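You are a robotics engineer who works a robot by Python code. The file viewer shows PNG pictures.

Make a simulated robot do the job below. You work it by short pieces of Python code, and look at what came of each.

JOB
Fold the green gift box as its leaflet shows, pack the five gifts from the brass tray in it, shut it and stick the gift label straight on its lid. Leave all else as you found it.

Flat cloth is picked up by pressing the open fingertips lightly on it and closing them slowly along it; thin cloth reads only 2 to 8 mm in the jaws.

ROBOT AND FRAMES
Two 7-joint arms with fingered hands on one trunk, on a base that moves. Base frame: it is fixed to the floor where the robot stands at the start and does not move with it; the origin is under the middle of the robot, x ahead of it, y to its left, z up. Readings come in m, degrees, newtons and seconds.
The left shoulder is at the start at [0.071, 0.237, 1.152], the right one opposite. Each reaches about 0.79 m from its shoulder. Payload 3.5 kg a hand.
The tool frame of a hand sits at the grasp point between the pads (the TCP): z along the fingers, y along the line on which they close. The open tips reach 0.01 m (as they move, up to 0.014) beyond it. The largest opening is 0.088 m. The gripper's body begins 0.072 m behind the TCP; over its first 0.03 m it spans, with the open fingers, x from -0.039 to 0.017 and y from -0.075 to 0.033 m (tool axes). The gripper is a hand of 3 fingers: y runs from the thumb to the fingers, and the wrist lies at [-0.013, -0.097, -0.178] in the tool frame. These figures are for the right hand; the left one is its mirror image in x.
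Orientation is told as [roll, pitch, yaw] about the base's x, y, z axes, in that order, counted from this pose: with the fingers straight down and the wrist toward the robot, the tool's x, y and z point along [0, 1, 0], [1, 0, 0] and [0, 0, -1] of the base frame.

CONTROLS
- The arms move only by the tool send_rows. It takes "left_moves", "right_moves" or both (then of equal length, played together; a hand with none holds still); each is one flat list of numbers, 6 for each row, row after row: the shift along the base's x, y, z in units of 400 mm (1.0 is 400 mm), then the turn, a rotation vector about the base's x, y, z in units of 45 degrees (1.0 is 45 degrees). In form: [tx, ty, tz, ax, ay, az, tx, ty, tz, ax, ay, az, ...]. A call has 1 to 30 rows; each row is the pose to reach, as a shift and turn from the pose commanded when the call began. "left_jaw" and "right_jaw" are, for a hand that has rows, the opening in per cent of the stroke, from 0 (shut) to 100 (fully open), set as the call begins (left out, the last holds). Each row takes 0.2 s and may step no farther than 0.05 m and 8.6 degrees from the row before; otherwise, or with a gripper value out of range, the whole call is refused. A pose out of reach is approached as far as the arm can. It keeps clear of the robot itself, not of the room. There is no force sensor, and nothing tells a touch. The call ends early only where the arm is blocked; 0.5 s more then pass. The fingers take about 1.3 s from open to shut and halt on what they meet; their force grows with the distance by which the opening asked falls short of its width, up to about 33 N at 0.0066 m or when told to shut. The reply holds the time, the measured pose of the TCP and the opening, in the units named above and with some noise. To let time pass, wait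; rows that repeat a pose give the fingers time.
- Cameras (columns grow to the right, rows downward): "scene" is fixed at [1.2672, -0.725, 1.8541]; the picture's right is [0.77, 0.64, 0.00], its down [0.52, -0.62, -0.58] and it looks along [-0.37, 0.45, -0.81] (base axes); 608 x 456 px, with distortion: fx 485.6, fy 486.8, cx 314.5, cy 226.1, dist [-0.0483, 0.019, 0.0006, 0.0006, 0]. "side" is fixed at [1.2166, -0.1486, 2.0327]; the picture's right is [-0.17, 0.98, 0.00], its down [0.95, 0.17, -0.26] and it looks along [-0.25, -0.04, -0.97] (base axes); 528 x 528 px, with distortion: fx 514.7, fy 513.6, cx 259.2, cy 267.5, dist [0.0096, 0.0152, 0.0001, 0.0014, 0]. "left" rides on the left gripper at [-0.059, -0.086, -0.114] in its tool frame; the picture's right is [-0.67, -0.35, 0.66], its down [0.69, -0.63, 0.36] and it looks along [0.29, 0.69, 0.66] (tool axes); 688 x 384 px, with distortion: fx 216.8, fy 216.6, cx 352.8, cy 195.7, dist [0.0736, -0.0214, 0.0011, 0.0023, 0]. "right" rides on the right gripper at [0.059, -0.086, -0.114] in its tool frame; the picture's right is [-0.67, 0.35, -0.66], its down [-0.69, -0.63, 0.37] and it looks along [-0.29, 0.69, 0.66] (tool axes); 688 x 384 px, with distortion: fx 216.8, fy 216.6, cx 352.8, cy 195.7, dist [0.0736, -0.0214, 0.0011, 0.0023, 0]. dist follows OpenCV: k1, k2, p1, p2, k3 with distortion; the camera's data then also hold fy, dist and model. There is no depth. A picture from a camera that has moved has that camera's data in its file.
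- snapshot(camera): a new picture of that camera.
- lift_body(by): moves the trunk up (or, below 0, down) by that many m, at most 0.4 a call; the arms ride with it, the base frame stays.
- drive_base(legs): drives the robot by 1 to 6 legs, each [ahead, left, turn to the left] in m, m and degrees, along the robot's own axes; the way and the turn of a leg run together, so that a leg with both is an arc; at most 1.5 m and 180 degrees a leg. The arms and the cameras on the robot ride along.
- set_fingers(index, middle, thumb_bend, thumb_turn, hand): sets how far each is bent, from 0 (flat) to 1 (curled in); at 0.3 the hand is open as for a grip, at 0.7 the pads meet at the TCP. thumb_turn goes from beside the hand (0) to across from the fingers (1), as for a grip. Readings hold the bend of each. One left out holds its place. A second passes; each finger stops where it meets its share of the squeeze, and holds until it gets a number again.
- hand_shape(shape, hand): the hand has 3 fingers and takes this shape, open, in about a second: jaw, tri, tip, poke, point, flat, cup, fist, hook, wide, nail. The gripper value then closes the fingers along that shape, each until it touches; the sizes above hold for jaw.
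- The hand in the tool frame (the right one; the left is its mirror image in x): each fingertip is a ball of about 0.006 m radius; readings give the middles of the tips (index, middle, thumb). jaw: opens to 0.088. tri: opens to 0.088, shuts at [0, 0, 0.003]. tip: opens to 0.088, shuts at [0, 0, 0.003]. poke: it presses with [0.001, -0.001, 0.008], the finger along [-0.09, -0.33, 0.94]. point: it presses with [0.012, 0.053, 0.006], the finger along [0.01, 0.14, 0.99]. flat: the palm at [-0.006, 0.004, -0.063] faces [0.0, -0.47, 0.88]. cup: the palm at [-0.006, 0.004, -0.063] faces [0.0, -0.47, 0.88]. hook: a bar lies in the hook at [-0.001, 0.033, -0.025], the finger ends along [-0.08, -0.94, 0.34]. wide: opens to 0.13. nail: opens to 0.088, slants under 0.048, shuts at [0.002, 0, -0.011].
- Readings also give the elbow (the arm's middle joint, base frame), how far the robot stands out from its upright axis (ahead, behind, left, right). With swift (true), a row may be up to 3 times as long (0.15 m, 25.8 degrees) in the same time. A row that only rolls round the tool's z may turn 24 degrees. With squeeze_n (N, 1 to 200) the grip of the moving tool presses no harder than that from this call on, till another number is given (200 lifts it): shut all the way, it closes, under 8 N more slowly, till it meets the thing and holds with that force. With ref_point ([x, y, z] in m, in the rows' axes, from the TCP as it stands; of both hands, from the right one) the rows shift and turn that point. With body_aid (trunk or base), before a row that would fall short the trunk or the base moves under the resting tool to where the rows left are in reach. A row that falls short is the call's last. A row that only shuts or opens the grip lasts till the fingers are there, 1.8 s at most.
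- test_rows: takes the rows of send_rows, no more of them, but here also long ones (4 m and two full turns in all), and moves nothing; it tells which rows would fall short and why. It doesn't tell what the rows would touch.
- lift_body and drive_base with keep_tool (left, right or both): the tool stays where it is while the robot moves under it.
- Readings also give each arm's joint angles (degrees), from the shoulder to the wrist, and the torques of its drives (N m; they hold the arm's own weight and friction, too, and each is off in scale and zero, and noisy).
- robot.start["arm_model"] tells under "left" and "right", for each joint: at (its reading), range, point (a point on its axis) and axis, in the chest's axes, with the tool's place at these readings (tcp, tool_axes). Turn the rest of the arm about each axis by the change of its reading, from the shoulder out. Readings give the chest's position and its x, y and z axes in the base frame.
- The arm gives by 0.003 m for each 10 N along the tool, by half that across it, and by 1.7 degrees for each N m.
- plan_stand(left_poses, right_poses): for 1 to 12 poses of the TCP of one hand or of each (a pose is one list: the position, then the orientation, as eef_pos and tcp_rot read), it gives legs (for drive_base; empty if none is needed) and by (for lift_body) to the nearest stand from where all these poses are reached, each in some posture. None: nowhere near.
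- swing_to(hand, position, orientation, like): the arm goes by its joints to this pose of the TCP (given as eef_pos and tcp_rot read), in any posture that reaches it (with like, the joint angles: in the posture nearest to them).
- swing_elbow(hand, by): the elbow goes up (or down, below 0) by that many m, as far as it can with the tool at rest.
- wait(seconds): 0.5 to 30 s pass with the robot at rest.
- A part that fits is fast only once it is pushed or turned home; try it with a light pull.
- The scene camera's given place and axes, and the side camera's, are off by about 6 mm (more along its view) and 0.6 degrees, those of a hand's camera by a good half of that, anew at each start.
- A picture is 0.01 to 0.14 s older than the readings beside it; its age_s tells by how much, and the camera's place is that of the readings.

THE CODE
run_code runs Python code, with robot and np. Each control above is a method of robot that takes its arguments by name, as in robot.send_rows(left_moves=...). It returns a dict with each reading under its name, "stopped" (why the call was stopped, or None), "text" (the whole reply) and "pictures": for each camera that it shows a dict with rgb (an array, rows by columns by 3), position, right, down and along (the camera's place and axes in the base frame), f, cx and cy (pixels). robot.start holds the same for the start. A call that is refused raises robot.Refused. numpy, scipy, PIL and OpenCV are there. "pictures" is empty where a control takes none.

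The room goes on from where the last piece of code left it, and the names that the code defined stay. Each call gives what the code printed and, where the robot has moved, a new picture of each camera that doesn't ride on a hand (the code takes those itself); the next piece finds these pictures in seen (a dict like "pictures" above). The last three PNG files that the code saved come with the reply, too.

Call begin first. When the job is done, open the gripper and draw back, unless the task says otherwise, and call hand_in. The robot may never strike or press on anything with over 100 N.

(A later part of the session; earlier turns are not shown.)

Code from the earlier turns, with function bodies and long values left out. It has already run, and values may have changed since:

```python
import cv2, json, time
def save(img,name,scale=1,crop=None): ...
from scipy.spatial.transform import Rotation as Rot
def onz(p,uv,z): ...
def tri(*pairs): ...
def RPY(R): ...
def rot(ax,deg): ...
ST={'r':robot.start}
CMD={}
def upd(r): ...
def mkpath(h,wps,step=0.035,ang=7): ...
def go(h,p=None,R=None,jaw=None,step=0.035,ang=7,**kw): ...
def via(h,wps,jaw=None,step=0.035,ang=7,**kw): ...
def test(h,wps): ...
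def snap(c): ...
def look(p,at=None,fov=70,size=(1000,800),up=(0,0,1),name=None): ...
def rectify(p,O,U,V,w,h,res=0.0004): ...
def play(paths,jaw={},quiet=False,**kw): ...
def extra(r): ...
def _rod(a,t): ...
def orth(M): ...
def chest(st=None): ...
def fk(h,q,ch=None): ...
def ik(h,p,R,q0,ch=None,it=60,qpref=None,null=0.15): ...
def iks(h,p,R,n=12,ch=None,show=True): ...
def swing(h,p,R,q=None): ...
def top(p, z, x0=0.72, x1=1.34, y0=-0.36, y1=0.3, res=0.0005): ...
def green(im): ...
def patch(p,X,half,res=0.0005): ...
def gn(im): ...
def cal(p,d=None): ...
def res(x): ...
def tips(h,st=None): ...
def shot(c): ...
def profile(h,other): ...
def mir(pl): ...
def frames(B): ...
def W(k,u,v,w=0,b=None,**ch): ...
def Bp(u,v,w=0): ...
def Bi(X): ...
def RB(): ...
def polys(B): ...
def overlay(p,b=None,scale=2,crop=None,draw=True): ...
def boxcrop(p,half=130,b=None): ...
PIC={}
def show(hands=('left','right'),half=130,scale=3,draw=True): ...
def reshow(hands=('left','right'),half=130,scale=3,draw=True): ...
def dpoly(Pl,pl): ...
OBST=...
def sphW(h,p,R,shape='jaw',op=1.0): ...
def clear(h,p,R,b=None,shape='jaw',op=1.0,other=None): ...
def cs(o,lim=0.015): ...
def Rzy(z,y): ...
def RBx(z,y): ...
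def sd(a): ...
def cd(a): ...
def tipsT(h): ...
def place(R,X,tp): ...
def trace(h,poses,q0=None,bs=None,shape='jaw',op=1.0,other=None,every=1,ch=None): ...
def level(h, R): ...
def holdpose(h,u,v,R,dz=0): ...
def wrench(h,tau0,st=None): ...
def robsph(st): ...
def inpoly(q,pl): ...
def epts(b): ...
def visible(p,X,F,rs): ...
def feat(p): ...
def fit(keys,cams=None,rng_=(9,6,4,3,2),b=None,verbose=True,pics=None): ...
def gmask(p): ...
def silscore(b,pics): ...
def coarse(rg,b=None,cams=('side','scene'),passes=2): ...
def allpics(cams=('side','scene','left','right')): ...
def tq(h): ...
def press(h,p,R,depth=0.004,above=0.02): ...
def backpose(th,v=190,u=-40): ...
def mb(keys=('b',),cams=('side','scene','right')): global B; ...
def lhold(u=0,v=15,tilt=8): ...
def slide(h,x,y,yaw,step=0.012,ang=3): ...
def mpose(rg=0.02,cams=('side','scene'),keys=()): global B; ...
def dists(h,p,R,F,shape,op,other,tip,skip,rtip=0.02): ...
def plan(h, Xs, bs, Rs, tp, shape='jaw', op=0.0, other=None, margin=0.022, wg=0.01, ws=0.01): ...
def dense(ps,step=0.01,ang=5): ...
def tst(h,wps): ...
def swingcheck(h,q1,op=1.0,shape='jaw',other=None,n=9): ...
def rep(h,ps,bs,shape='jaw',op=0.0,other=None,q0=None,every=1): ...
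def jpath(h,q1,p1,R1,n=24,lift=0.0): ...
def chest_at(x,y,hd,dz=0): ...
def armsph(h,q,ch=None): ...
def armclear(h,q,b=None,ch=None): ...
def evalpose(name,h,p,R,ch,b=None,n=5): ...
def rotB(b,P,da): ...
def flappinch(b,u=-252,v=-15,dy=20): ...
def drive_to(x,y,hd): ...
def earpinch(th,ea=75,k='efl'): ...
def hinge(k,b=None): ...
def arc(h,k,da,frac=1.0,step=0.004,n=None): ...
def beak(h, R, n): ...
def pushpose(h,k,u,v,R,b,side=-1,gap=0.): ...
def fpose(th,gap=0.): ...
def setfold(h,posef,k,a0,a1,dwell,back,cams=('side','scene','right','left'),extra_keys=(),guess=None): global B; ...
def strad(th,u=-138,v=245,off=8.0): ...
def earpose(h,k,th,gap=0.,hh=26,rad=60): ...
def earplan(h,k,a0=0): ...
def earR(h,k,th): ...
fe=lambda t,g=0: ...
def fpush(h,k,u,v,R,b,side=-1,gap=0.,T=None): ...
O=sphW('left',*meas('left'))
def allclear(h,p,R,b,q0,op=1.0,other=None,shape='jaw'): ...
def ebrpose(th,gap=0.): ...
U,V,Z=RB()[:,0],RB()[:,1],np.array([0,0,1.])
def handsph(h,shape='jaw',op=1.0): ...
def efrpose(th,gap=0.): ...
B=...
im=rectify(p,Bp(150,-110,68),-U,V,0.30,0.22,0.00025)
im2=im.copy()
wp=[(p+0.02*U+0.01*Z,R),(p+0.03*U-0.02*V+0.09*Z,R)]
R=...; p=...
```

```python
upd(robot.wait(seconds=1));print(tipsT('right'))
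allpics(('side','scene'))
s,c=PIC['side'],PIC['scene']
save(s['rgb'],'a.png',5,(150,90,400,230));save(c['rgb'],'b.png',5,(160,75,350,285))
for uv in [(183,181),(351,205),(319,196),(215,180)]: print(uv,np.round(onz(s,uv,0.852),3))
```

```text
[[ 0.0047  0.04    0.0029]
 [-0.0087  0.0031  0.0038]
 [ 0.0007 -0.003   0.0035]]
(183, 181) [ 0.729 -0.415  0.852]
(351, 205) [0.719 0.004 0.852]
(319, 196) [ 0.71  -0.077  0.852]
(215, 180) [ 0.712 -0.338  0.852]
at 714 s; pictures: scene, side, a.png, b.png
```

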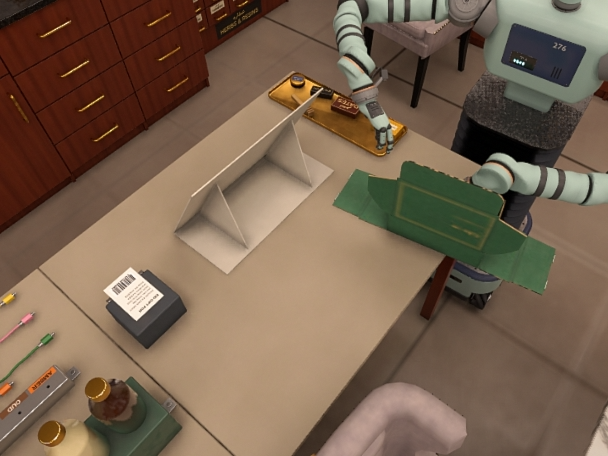

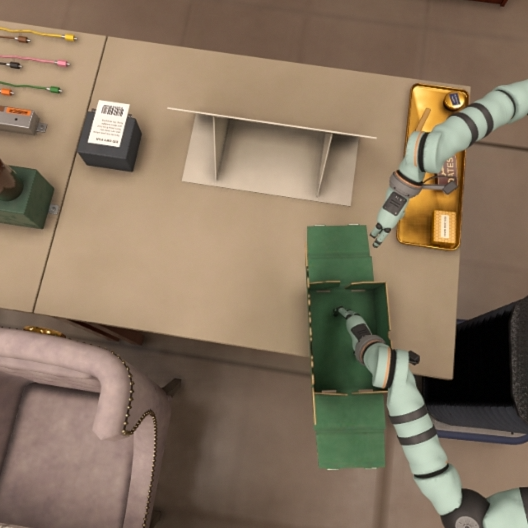

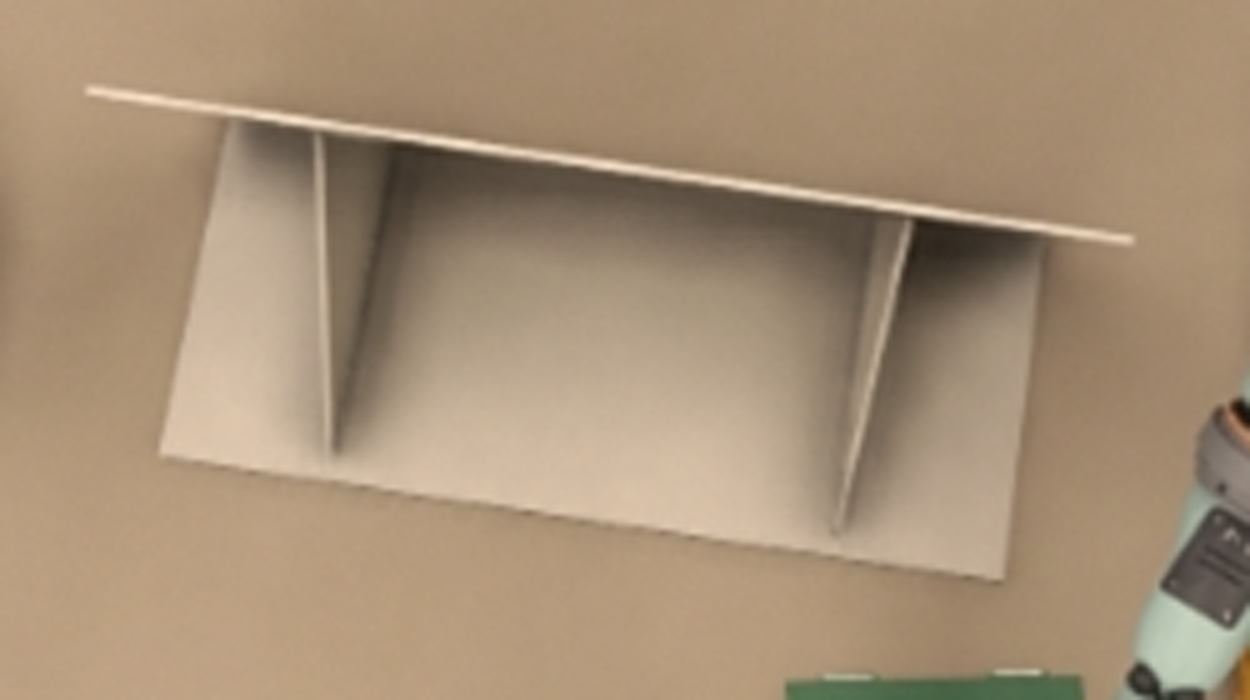

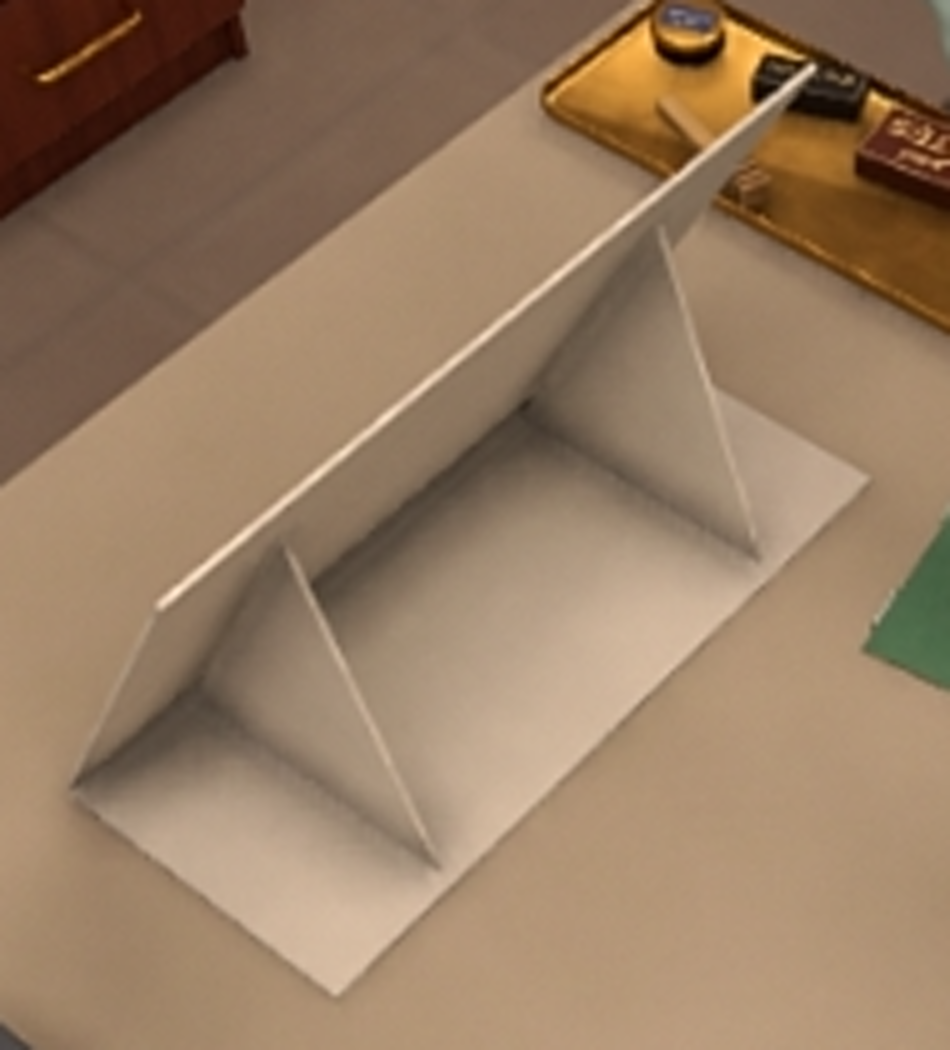

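```python
f1=lambda u,v:(150+(u+.5)/5-.5,90+(v+.5)/5-.5);f2=lambda u,v:(160+(u+.5)/5-.5,75+(v+.5)/5-.5)
for n,a,b in [('top+y',(1133,241),(815,66)),('top-y',(87,91),(160,606)),('base+y',(1003,580),(870,481)),('base-y',(161,456),(337,996)),('sup+y',(840,535),(760,560))]:
    print(n,tri((s,f1(*a)),(c,f2(*b))))
print(np.round(onz(c,f2(73,792),0.852),3),np.round(onz(c,f2(525,405),0.852),3))
r=upd(robot.hand_shape(shape='jaw',hand='right'));print(tipsT('right'));go('right',jaw=0);print(tipsT('right'))
```

```text
top+y (array([0.6795, 0.0014, 1.1135]), np.float64(0.000363230008254647))
top-y (array([ 0.6876, -0.4203,  1.1147]), np.float64(0.00016363196176230493))
base+y (array([0.7197, 0.0027, 0.8481]), np.float64(8.690028301969321e-05))
base-y (array([ 0.7281, -0.4186,  0.8501]), np.float64(5.875226474585657e-05))
sup+y (array([ 0.7093, -0.0798,  0.8474]), np.float64(0.00038630570278228157))
[ 0.54  -0.422  0.852] [ 0.534 -0.079  0.852]
[[ 0.0052  0.048   0.0032]
 [-0.0092  0.0472  0.004 ]
 [-0.0004 -0.0475  0.0018]]
right [0.8221 0.061  0.974 ] [2.5, -7.2, -26.3] w 0.0123 err [-0.6  0.8  4.8] 0.5 q [ 52  77 -38 106 122 -63  -8]
[[ 0.0052  0.0397  0.0035]
 [-0.0096  0.002   0.0035]
 [ 0.0013 -0.0004  0.0021]]
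at 723 s; pictures: scene, side
```

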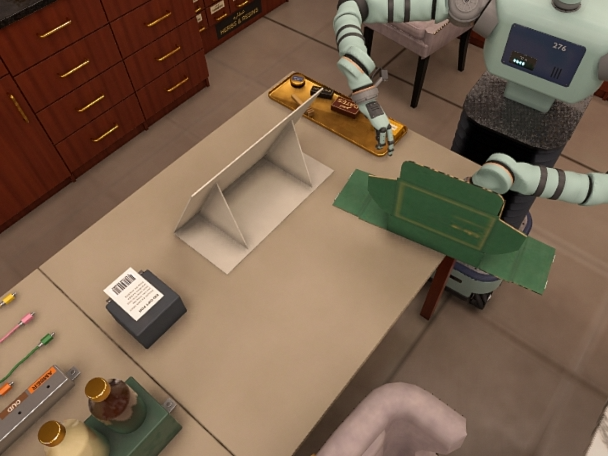

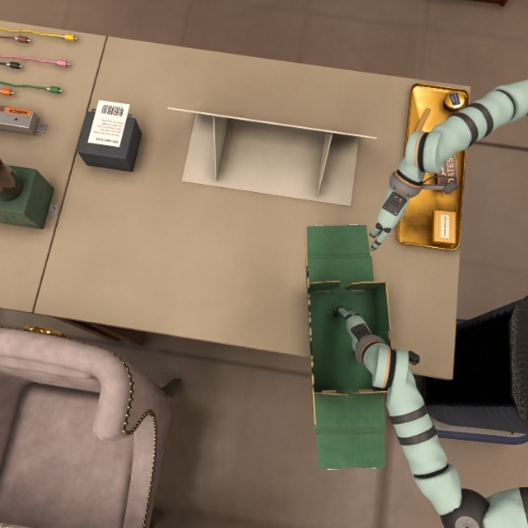

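```python
print(ST['r']['text'])
PIC['right']=shot('right');save(PIC['right']['rgb'],'a.png',4,(280,100,620,340))
```

```text
t: 722.7
left_eef_pos: [1.0332, 0.0343, 0.8608]
left_tcp_rot: [7.9, -0.8, -150.1]
left_width: 0.075
left_shape: jaw
left_bend: [0.31, 0.3, 0.38, 0.97]
left_fingertips: [[-0.0045, 0.0503, 0.002], [0.0092, 0.0491, 0.0027], [-0.0009, -0.0464, -0.0001]]
left_joint angles: [66.6, 29.4, -57.3, 87.8, 75.1, -67.2, 17.2]
left_joint torques: [11.71, 1.75, 1.06, 1.76, 0.08, 0.01, 0.02]
left_elbow: [1.3499, 0.2624, 1.0235]
right_eef_pos: [0.8221, 0.061, 0.974]
right_tcp_rot: [2.5, -7.2, -26.3]
right_width: 0.0123
right_shape: jaw
right_bend: [0.38, 0.71, 0.72, 1.0]
right_fingertips: [[0.0052, 0.0397, 0.0035], [-0.0096, 0.002, 0.0035], [0.0013, -0.0004, 0.0021]]
right_joint angles: [51.7, 76.8, -38.4, 106.5, 121.8, -63.3, -7.8]
right_joint torques: [8.34, 5.6, 6.14, -0.47, 0.24, 0.47, 0.07]
right_elbow: [0.5316, 0.3216, 1.1185]
right joints allow a turn about the tool's z of: [120.0, -70.0]
trunk travel left (down, up): [-0.225, 0.23]
robot x, y, heading: [1.0151, 0.5744, -85.1]
stands out: [0.58, 0.256, 0.374, 0.574]
chest position: [1.0146, 0.56, 1.1478]
chest axes: [[0.0831, -0.9863, -0.1422], [0.9965, 0.0838, 0.001], [0.0109, -0.1418, 0.9898]]
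at 725 s; pictures: a.png
```

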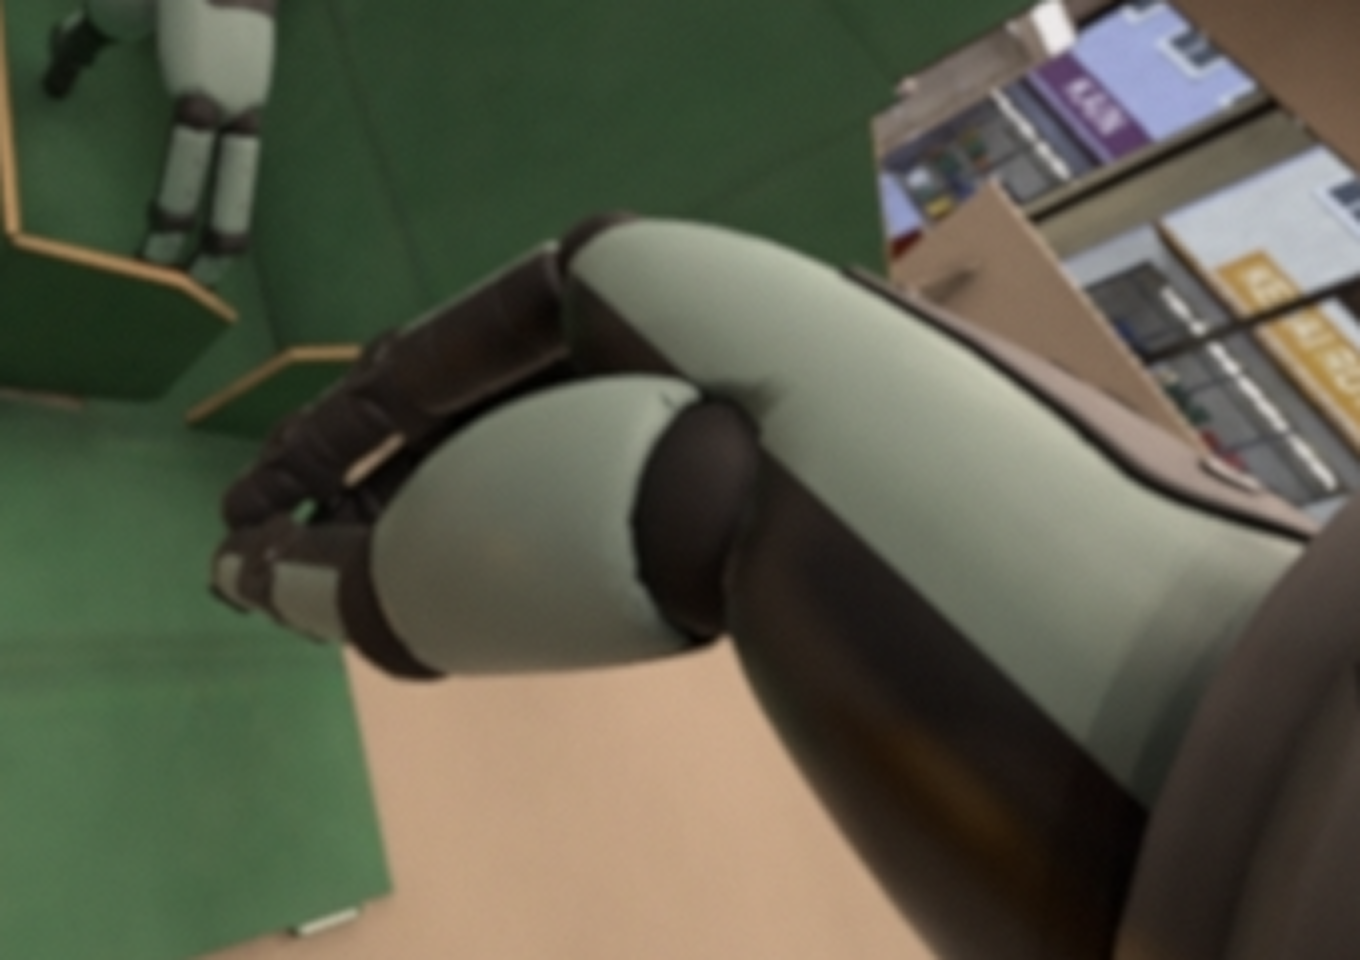

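```python
r=upd(robot.wait(seconds=0.5));print(r['right_bend'],r['right_fingertips'])
go('right',jaw=100,quiet=True);r=upd(robot.wait(seconds=1));print(r['right_bend'],r['right_fingertips'])
go('right',jaw=0,quiet=True);r=ST['r'];print(r['right_bend'],r['right_fingertips']);r=upd(robot.wait(seconds=1));print(r['right_bend'],r['right_fingertips'])
```

```text
[0.72, 0.72, 0.7, 1.0] [[0.0053, 0.001, 0.0023], [-0.0083, -0.0004, 0.0019], [0.0005, 0.0067, -0.0006]]
[0.3, 0.3, 0.33, 0.97] [[0.0051, 0.0488, 0.002], [-0.0089, 0.0495, 0.003], [-0.0009, -0.0497, 0.0007]]
[0.7, 0.71, 0.7, 1.0] [[0.0055, 0.0026, 0.003], [-0.0081, 0.0016, 0.0035], [0.0005, -0.0061, 0.0034]]
[0.72, 0.72, 0.74, 1.0] [[0.0054, -0.0025, 0.0015], [-0.0057, 0.0014, 0.0033], [-0.0012, -0.0007, 0.0008]]
at 735 s; pictures: scene, side
```

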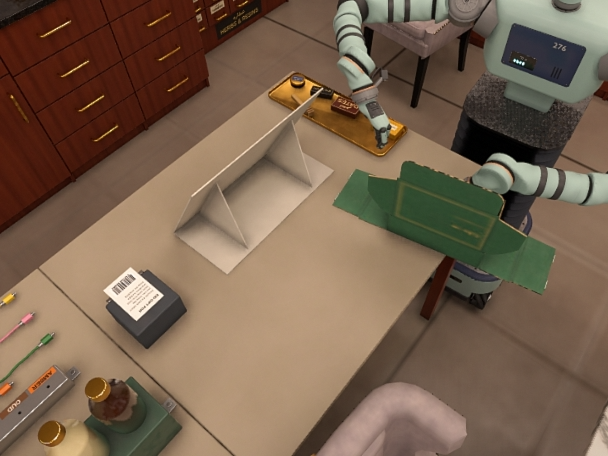

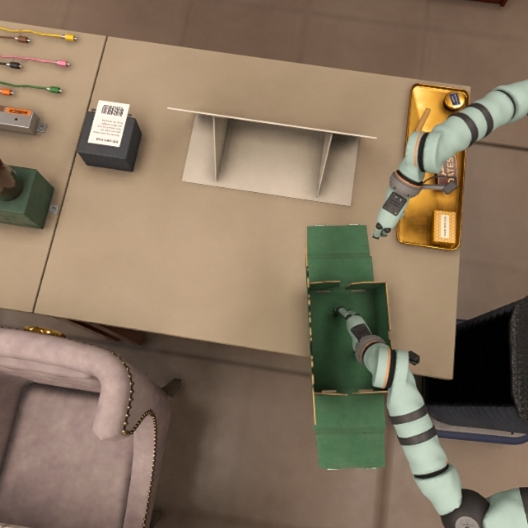

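```python
OBST.pop('leaflet')
for i in range(5):
    z0=0.85+i*0.053;x0=0.532+i*0.0298
    OBST['lf%d'%i]=((x0,-0.425,z0),(x0+0.034,0.005,z0+0.053))
OBST['lfs']=((0.54,-0.425,0.85),(0.715,-0.075,1.05))
def Rsr(a,pit,roll): return RBx((-cd(a)*cd(pit),sd(a)*cd(pit),-sd(pit)),(sd(a),cd(a),-roll))
Rr=Rsr(12,30,0.35)
pw=Bp(300,-48,22)
wp=[(Bp(262,-85,115),Rsr(20,55,0.2)),(Bp(300,-55,70),Rr),(pw,Rr)]
q=rep('right',mkpath('right',wp,0.02),None,other=O,every=3);tst('right',wp)
print(cs(clear('right',pw,Rr,B,'jaw',0),0.05),cs(armclear('right',q),0.06))
for ry in (-8,-10,-12):
    b=dict(B,ry=ry);F=frames(b);e=Bp(-48,0,-2.5);b['x'],b['y'],b['z']=np.array([B['x'],B['y'],B['z']])+e-W('base',-48,0,-2.5,b=b)
    print(ry,np.round(Bi(W('ir',276,-48,-2.5,b=b))),[ (u,cs(clear('right',Bp(u,-48,22),Rr,b,'jaw',0),0.02)) for u in (280,260,245)])
```

```text
0 z [-0.17  0.04 -0.98] y [-0.71  0.69  0.15] [ 48  77 -36 107 118 -59  -2]  elb [0.53 0.33 1.11] {} {}
3 z [-0.29  0.03 -0.96] y [-0.43  0.89  0.16] [ 42  81 -33 112 108 -51  19]  elb [0.51 0.35 1.12] {} {}
6 z [-0.41  0.06 -0.91] y [-0.1   0.99  0.11] [ 38  85 -32 116  95 -45  47]  elb [0.5  0.37 1.13] {} {}
9 z [-0.5   0.13 -0.86] y [0.23 0.97 0.02] [ 34  87 -31 120  82 -46  79]  elb [0.5  0.38 1.14] {} {}
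12 z [-0.63  0.19 -0.75] y [ 0.41  0.9  -0.12] [ 29  87 -28 117  82 -43  90]  elb [0.5  0.39 1.13] {} {}
15 z [-0.85  0.18 -0.5 ] y [ 0.34  0.91 -0.25] [ 23  75 -22  97 117 -39  53]  elb [0.51 0.39 1.06] {} {}
18 z [-0.85  0.18 -0.5 ] y [ 0.34  0.91 -0.25] [ 21  65 -20  91 113 -43  49]  elb [0.53 0.39 1.02] {'table': 8} {'Atray': 39}
every row is in reach
{'ir': 21, 'table': 8, 'tray': 27, 'lf1': 50, 'lf2': 39} {'Atray': 39}
-8 [273. -48.  43.] [(280, {'ir': 12, 'table': 8}), (260, {'ir': 0, 'table': 8}), (245, {'ir': -10, 'table': 8})]
-10 [271. -48.  54.] [(280, {'table': 8}), (260, {'ir': 8, 'table': 8}), (245, {'ir': -3, 'table': 8})]
-12 [269. -48.  65.] [(280, {'table': 8}), (260, {'ir': 17, 'table': 8}), (245, {'ir': 6, 'table': 8})]
at 737 s; pictures: scene, side
```

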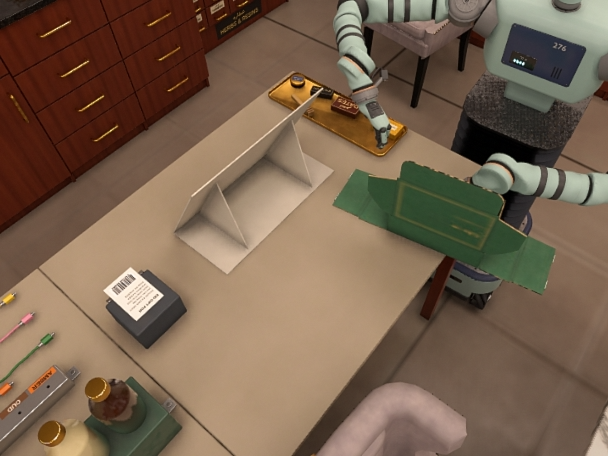

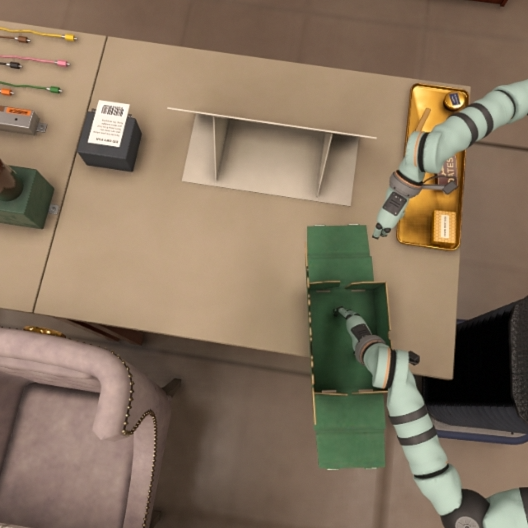

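```python
pw=Bp(302,-48,20);wp[-1]=(pw,Rr)
via('right',wp,step=0.02)
p,R=CMD['left'];Rt=RBx((0.08,0.05,-1),(0.75,0.65,0))
Xt=W('sl',-165,-15,0);pt=Xt+[0,0,0.0095]
wl=[(p+0.03*Z,R),(p+0.115*Z,R),(Bp(-165,-25,125),Rt),(pt+0.02*Z,Rt)]
q=rep('left',mkpath('left',wl,0.03),None,op=1.0,every=2);tst('left',wl+[(pt-0.025*Z,Rt)])
```

```text
right [0.7429 0.0162 0.8758] [58.7, 14.8, -98.9] w 0.0002 err [-1.3 -0.7  3.3] 0.6 q [ 27  74 -34  92 125 -33  39]
0 z [-0.02  0.13 -0.99] y [0.95 0.32 0.02] [ 68  30 -56  89  78 -70  19]  elb [1.35 0.26 1.04] {} {}
2 z [-0.02  0.13 -0.99] y [0.95 0.32 0.02] [ 74  32 -54  92  85 -76  23]  elb [1.35 0.25 1.07] {} {}
4 z [-0.01  0.12 -0.99] y [0.93 0.37 0.04] [ 75  38 -52  97  88 -78  28]  elb [1.38 0.25 1.08] {} {}
6 z [ 0.02  0.09 -1.  ] y [0.88 0.47 0.06] [ 70  47 -50 105  88 -77  33]  elb [1.42 0.28 1.08] {} {}
8 z [ 0.05  0.07 -1.  ] y [0.82 0.57 0.08] [ 65  56 -46 112  89 -74  37]  elb [1.47 0.31 1.09] {} {}
10 z [ 0.08  0.05 -1.  ] y [0.75 0.65 0.09] [ 59  65 -43 116  90 -70  39]  elb [1.5  0.35 1.1 ] {} {}
12 z [ 0.08  0.05 -1.  ] y [0.75 0.65 0.09] [ 54  62 -44 114  83 -66  35]  elb [1.5  0.36 1.07] {'ebl': 7} {}
14 z [ 0.08  0.05 -1.  ] y [0.75 0.65 0.09] [ 49  58 -46 110  77 -61  31]  elb [1.49 0.36 1.04] {'ebl': -6} {}
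every row is in reach
at 744 s; pictures: scene, side
```

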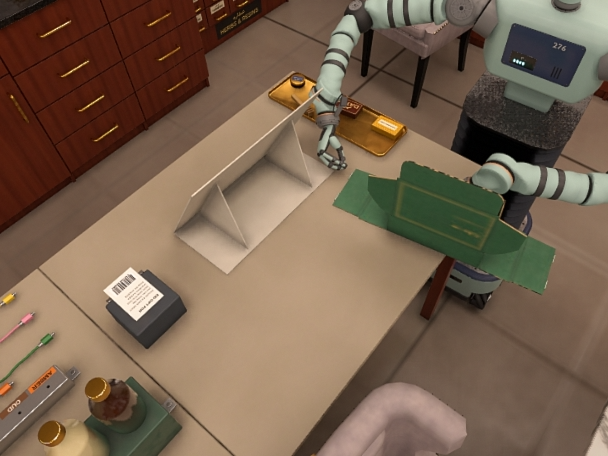

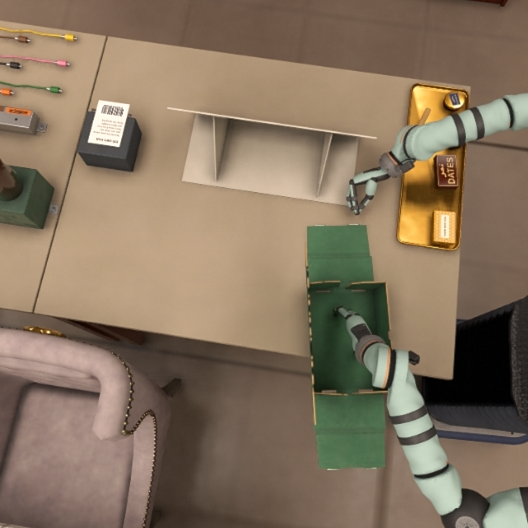

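```python
def tilted(ang,b=None):
    b=dict(b or B);e0=Bp(-62,-78,-2.5);e1=Bp(-33,78,-2.5);ax=(e1-e0)/np.linalg.norm(e1-e0);Rx=rot(ax,-ang)
    R,t=frames(b)['base'];R2=Rx@R;t2=e0+Rx@(t-e0);a=Rot.from_matrix(R2).as_euler('ZXY',degrees=True)
    return dict(b,x=t2[0],y=t2[1],z=t2[2],yaw=a[0],rx=a[1],ry=a[2])
Rt=RBx((0.15,0.05,-1),(0.7,0.7,0))
def tpose(ang,gap=0): return W('sl',-186,-20,0,b=tilted(ang))+[0,0,0.009+gap],Rt
for a in (0,6,13): print(a,np.round(Bi(tpose(a)[0])),cs(clear('left',*tpose(a),tilted(a),'jaw',0),0.03))
via('left',wl[:2],step=0.02);go('left',jaw=0,quiet=True)
via('left',[tpose(0,0.115),tpose(0,0.006)],step=0.025);print(tipsT('left'))
allpics(('side','scene'));B=fit(['pose']);reshow((),half=150)
```

```text
0 [-186.  -20.    6.] {'sl': -2, 'pl': 2, 'il': 9}
6 [-185.  -20.   -8.] {'sl': -2, 'pl': 2, 'il': 9}
13 [-183.  -21.  -24.] {'efl': 21, 'ebl': 28, 'sl': -3, 'pl': 3, 'il': 10}
left [1.0337 0.0367 0.9717] [7.8, -1.0, -150.1] w 0.0851 err [ 0.7  0.8 -0.1] 0.4 q [ 78  34 -54  93  88 -78  25]
left [1.2285 0.0851 0.8651] [-3.9, -7.5, -123.3] w 0.0 err [ 0.4 -0.1  0.3] 0.6 q [ 42  60 -41 112  74 -56  31]
[[-0.004  -0.0015  0.0019]
 [ 0.0107  0.0004  0.0021]
 [ 0.0016  0.002   0.    ]]
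fit x 1.0504(±0.2), y 0.0296(±0.2), yaw -168.6(±0.1)
at 756 s; pictures: scene, side, fix.png
```

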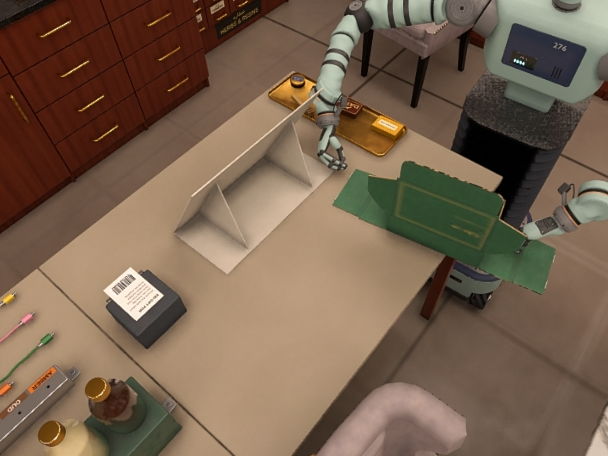

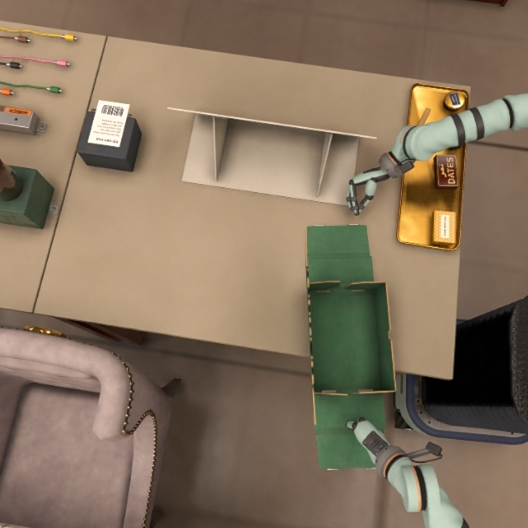

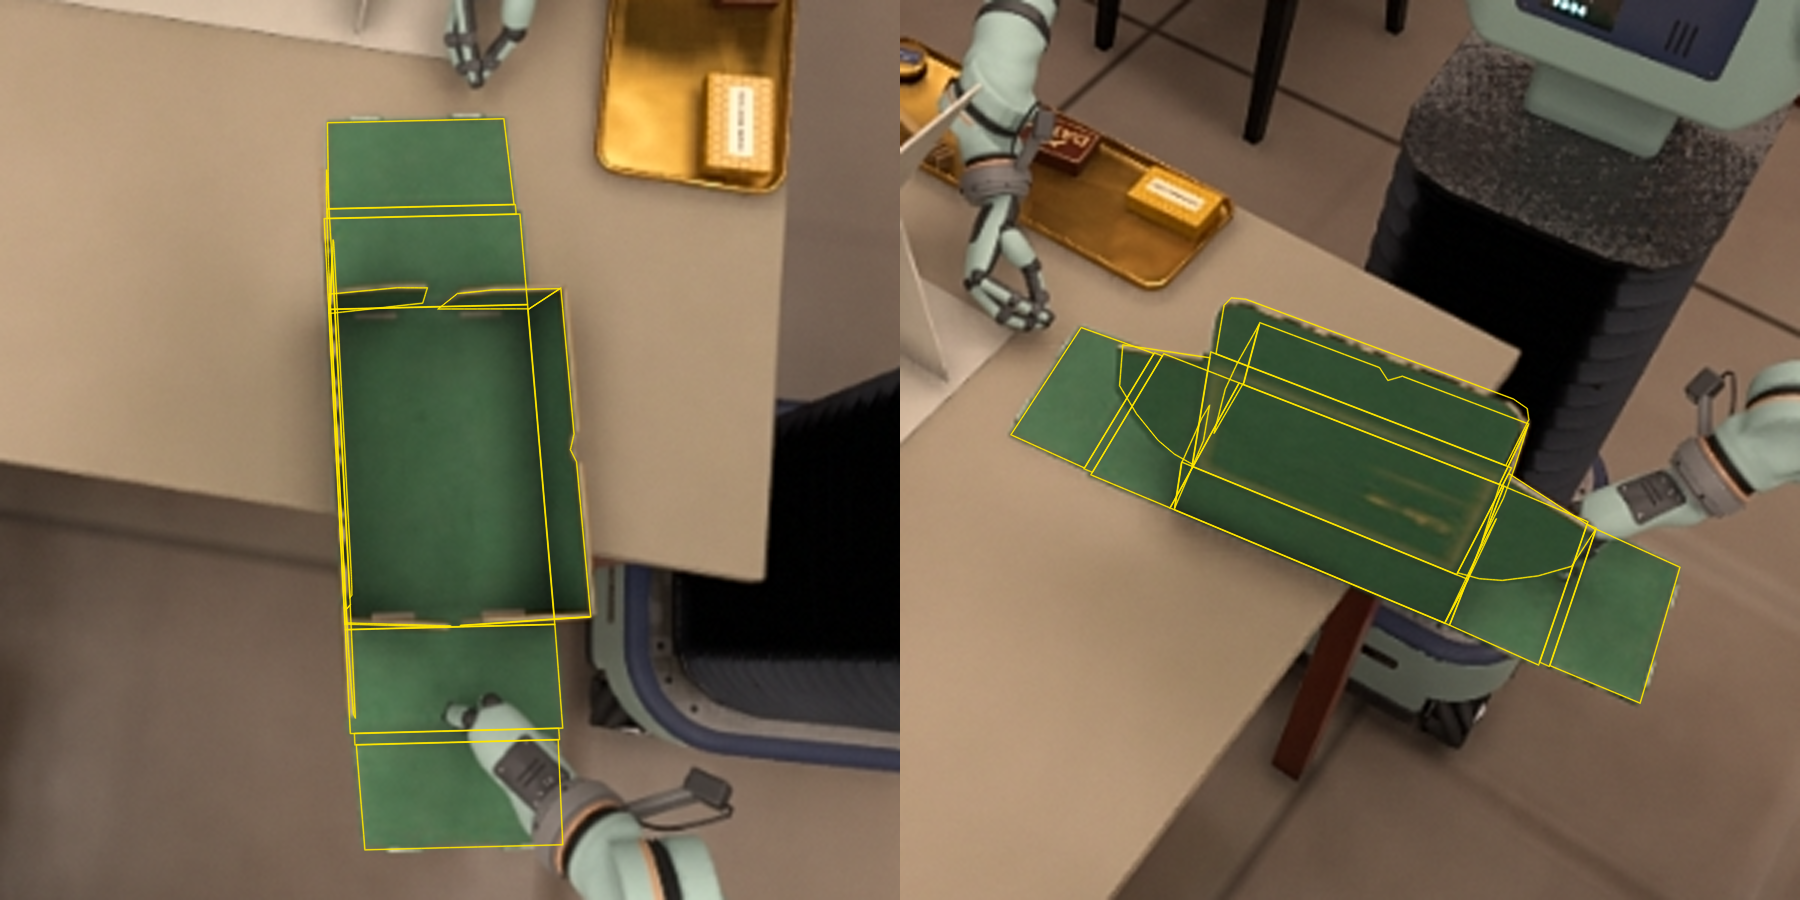

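```python
B0=dict(B)
r=play({'left':[tpose(a) for a in np.arange(0,12.6,1.0)]})
allpics(('side','scene','right'));bt=tilted(11)
bt=fit(['x','y','z','yaw','rx','ry','sl','sr'],b=bt);B=bt;reshow(('right',),half=150);B=B0
print(np.round(Bi(W('ir',276,-48,-2.5,b=bt))))
```

```text
left [1.2266 0.0859 0.8313] [-3.9, -7.5, -123.3] w 0.0 err [0.8 0.1 0.1] 0.6 q [ 39  57 -42 109  70 -53  29]
fit x 1.0521(±0.2), y 0.0292(±0.2), z 0.8632(±0.2), yaw -169.3(±0.1), rx -3.0(±0.1), ry -12.0(±0.1), sl -3.6(±0.5), sr 0.8(±0.3)
[268. -48.  70.]
at 759 s; pictures: scene, side, fix.png, right.png
```

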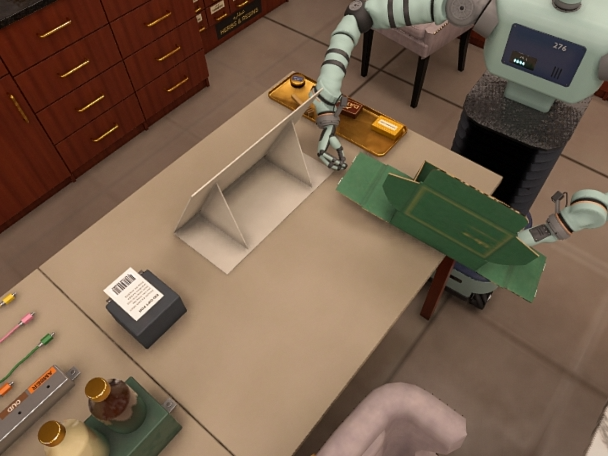

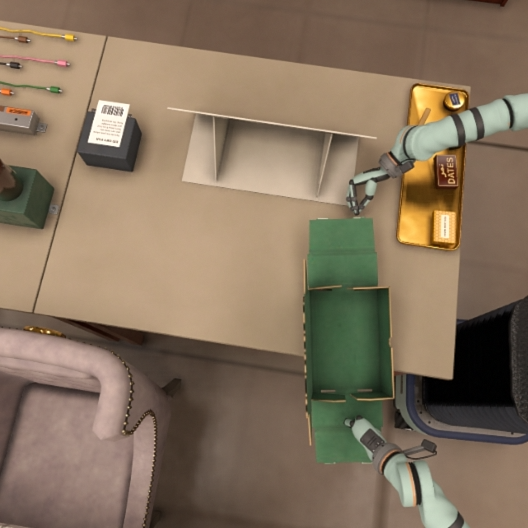

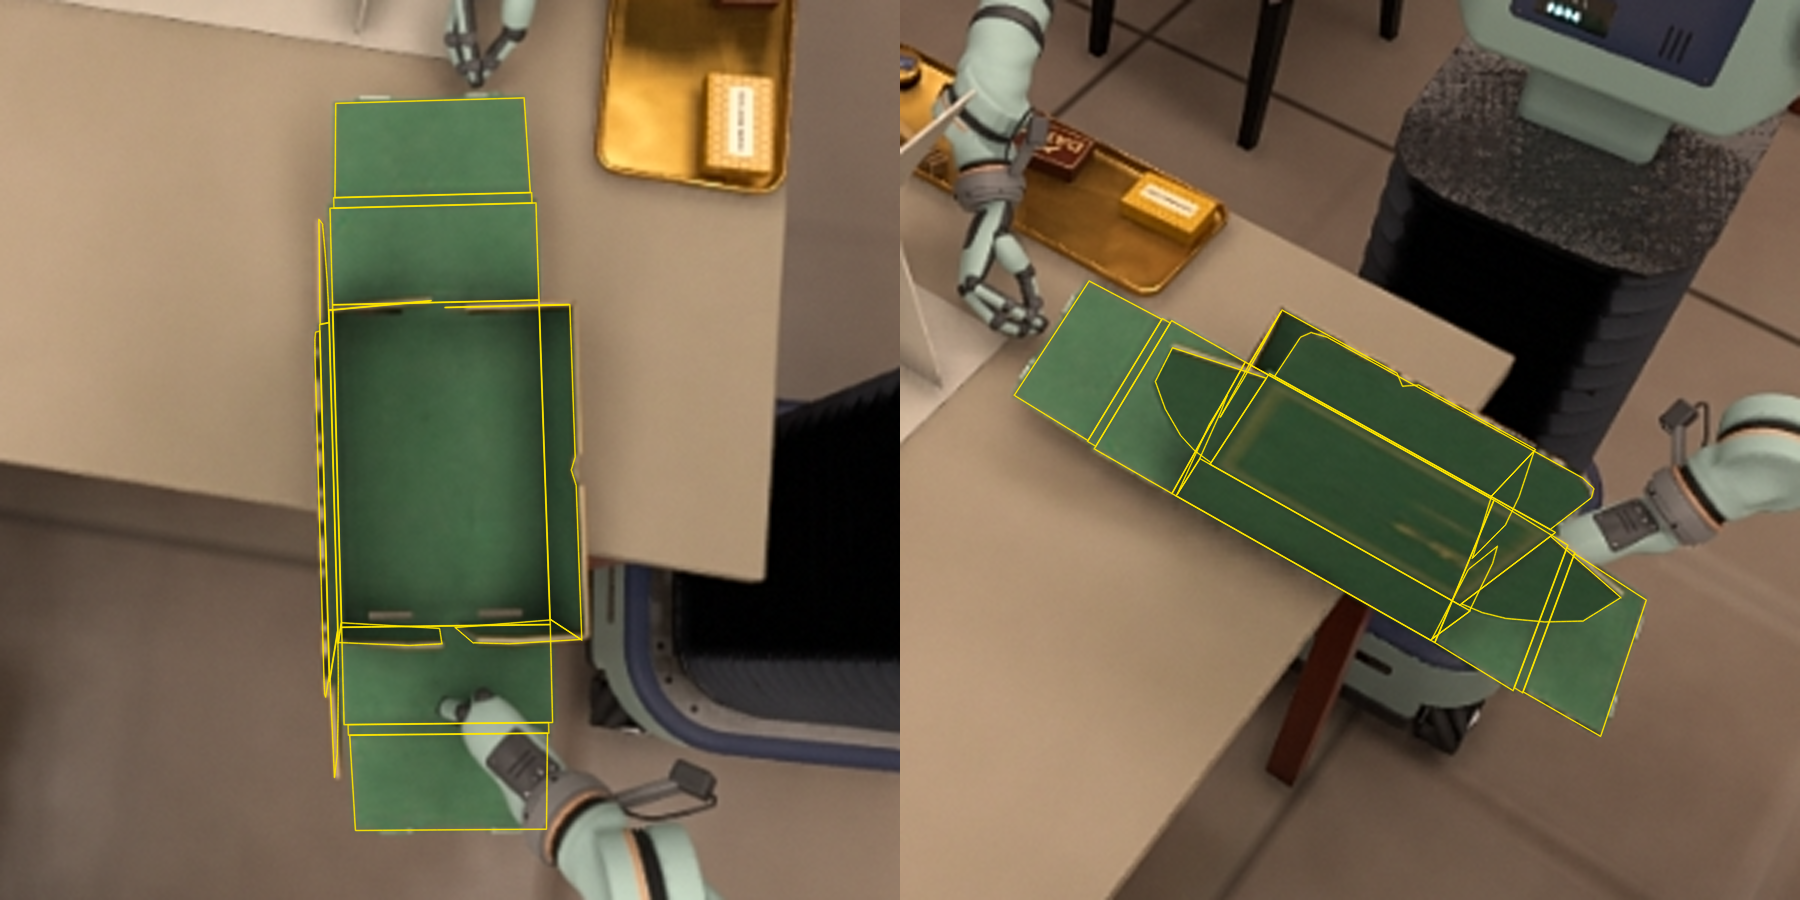

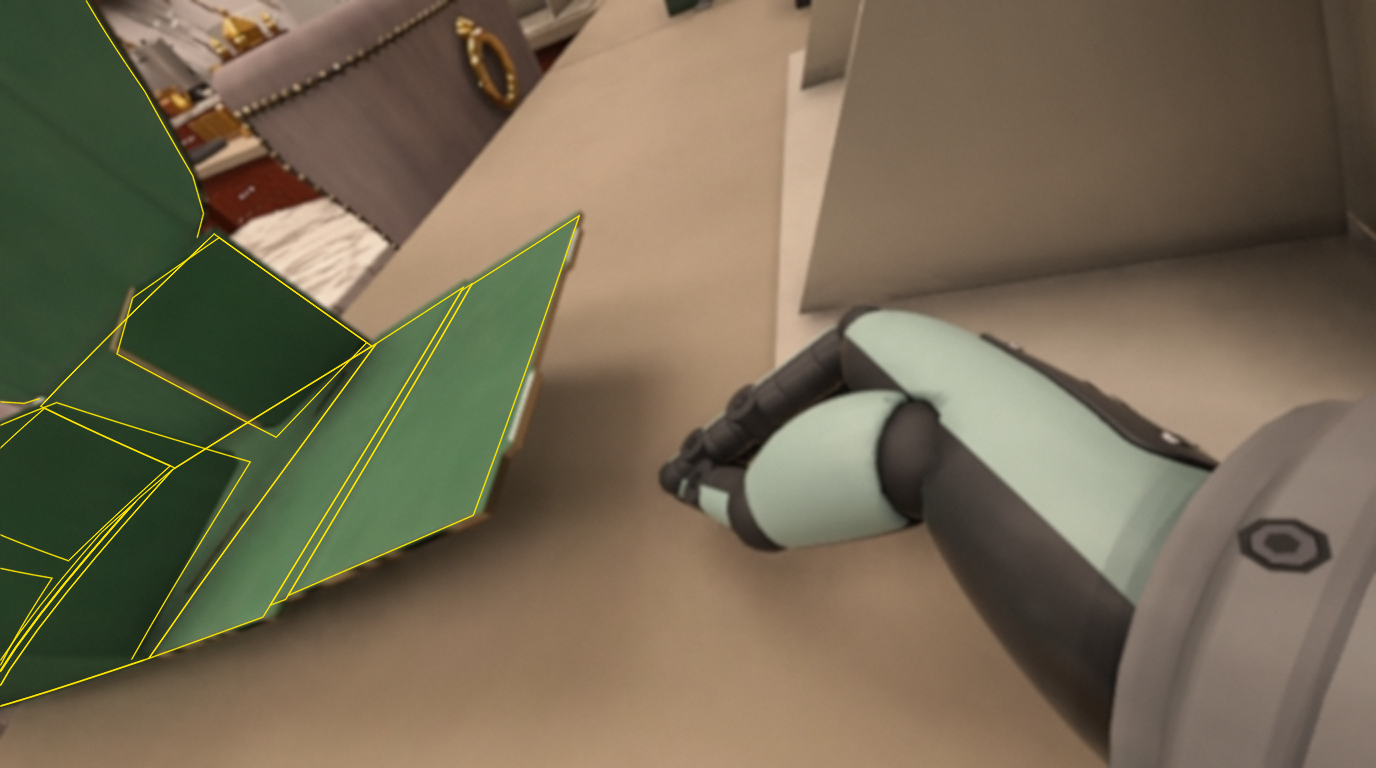

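```python
pu=Bp(246,-40,19)
print(cs(clear('right',pu,Rr,bt,'jaw',0),0.03))
go('right',pu,Rr,step=0.012)
r=play({'left':[tpose(a) for a in np.arange(12,2,-1.0)]},quiet=True)
allpics(('side','scene','right'))
bt2=fit(['x','y','z','yaw','rx','ry','sr'],b=tilted(9.5));B=bt2;reshow(('right',),half=150);B=B0
print(np.round(Bi(W('ir',276,-48,-2.5,b=bt2))))
```

```text
{'ir': 14, 'table': 5, 'tray': 23}
right [0.8    0.0199 0.8753] [58.9, 14.5, -98.8] w 0.0002 err [-1.3 -0.3  3.8] 0.5 q [ 37  75 -48  99 109 -21  54]
fit x 1.0509(±0.2), y 0.0295(±0.2), z 0.8615(±0.2), yaw -169.3(±0.1), rx -2.7(±0.1), ry -10.7(±0.1), sr 0.1(±0.4)
[271. -49.  60.]
at 762 s; pictures: scene, side, fix.png, right.png
```

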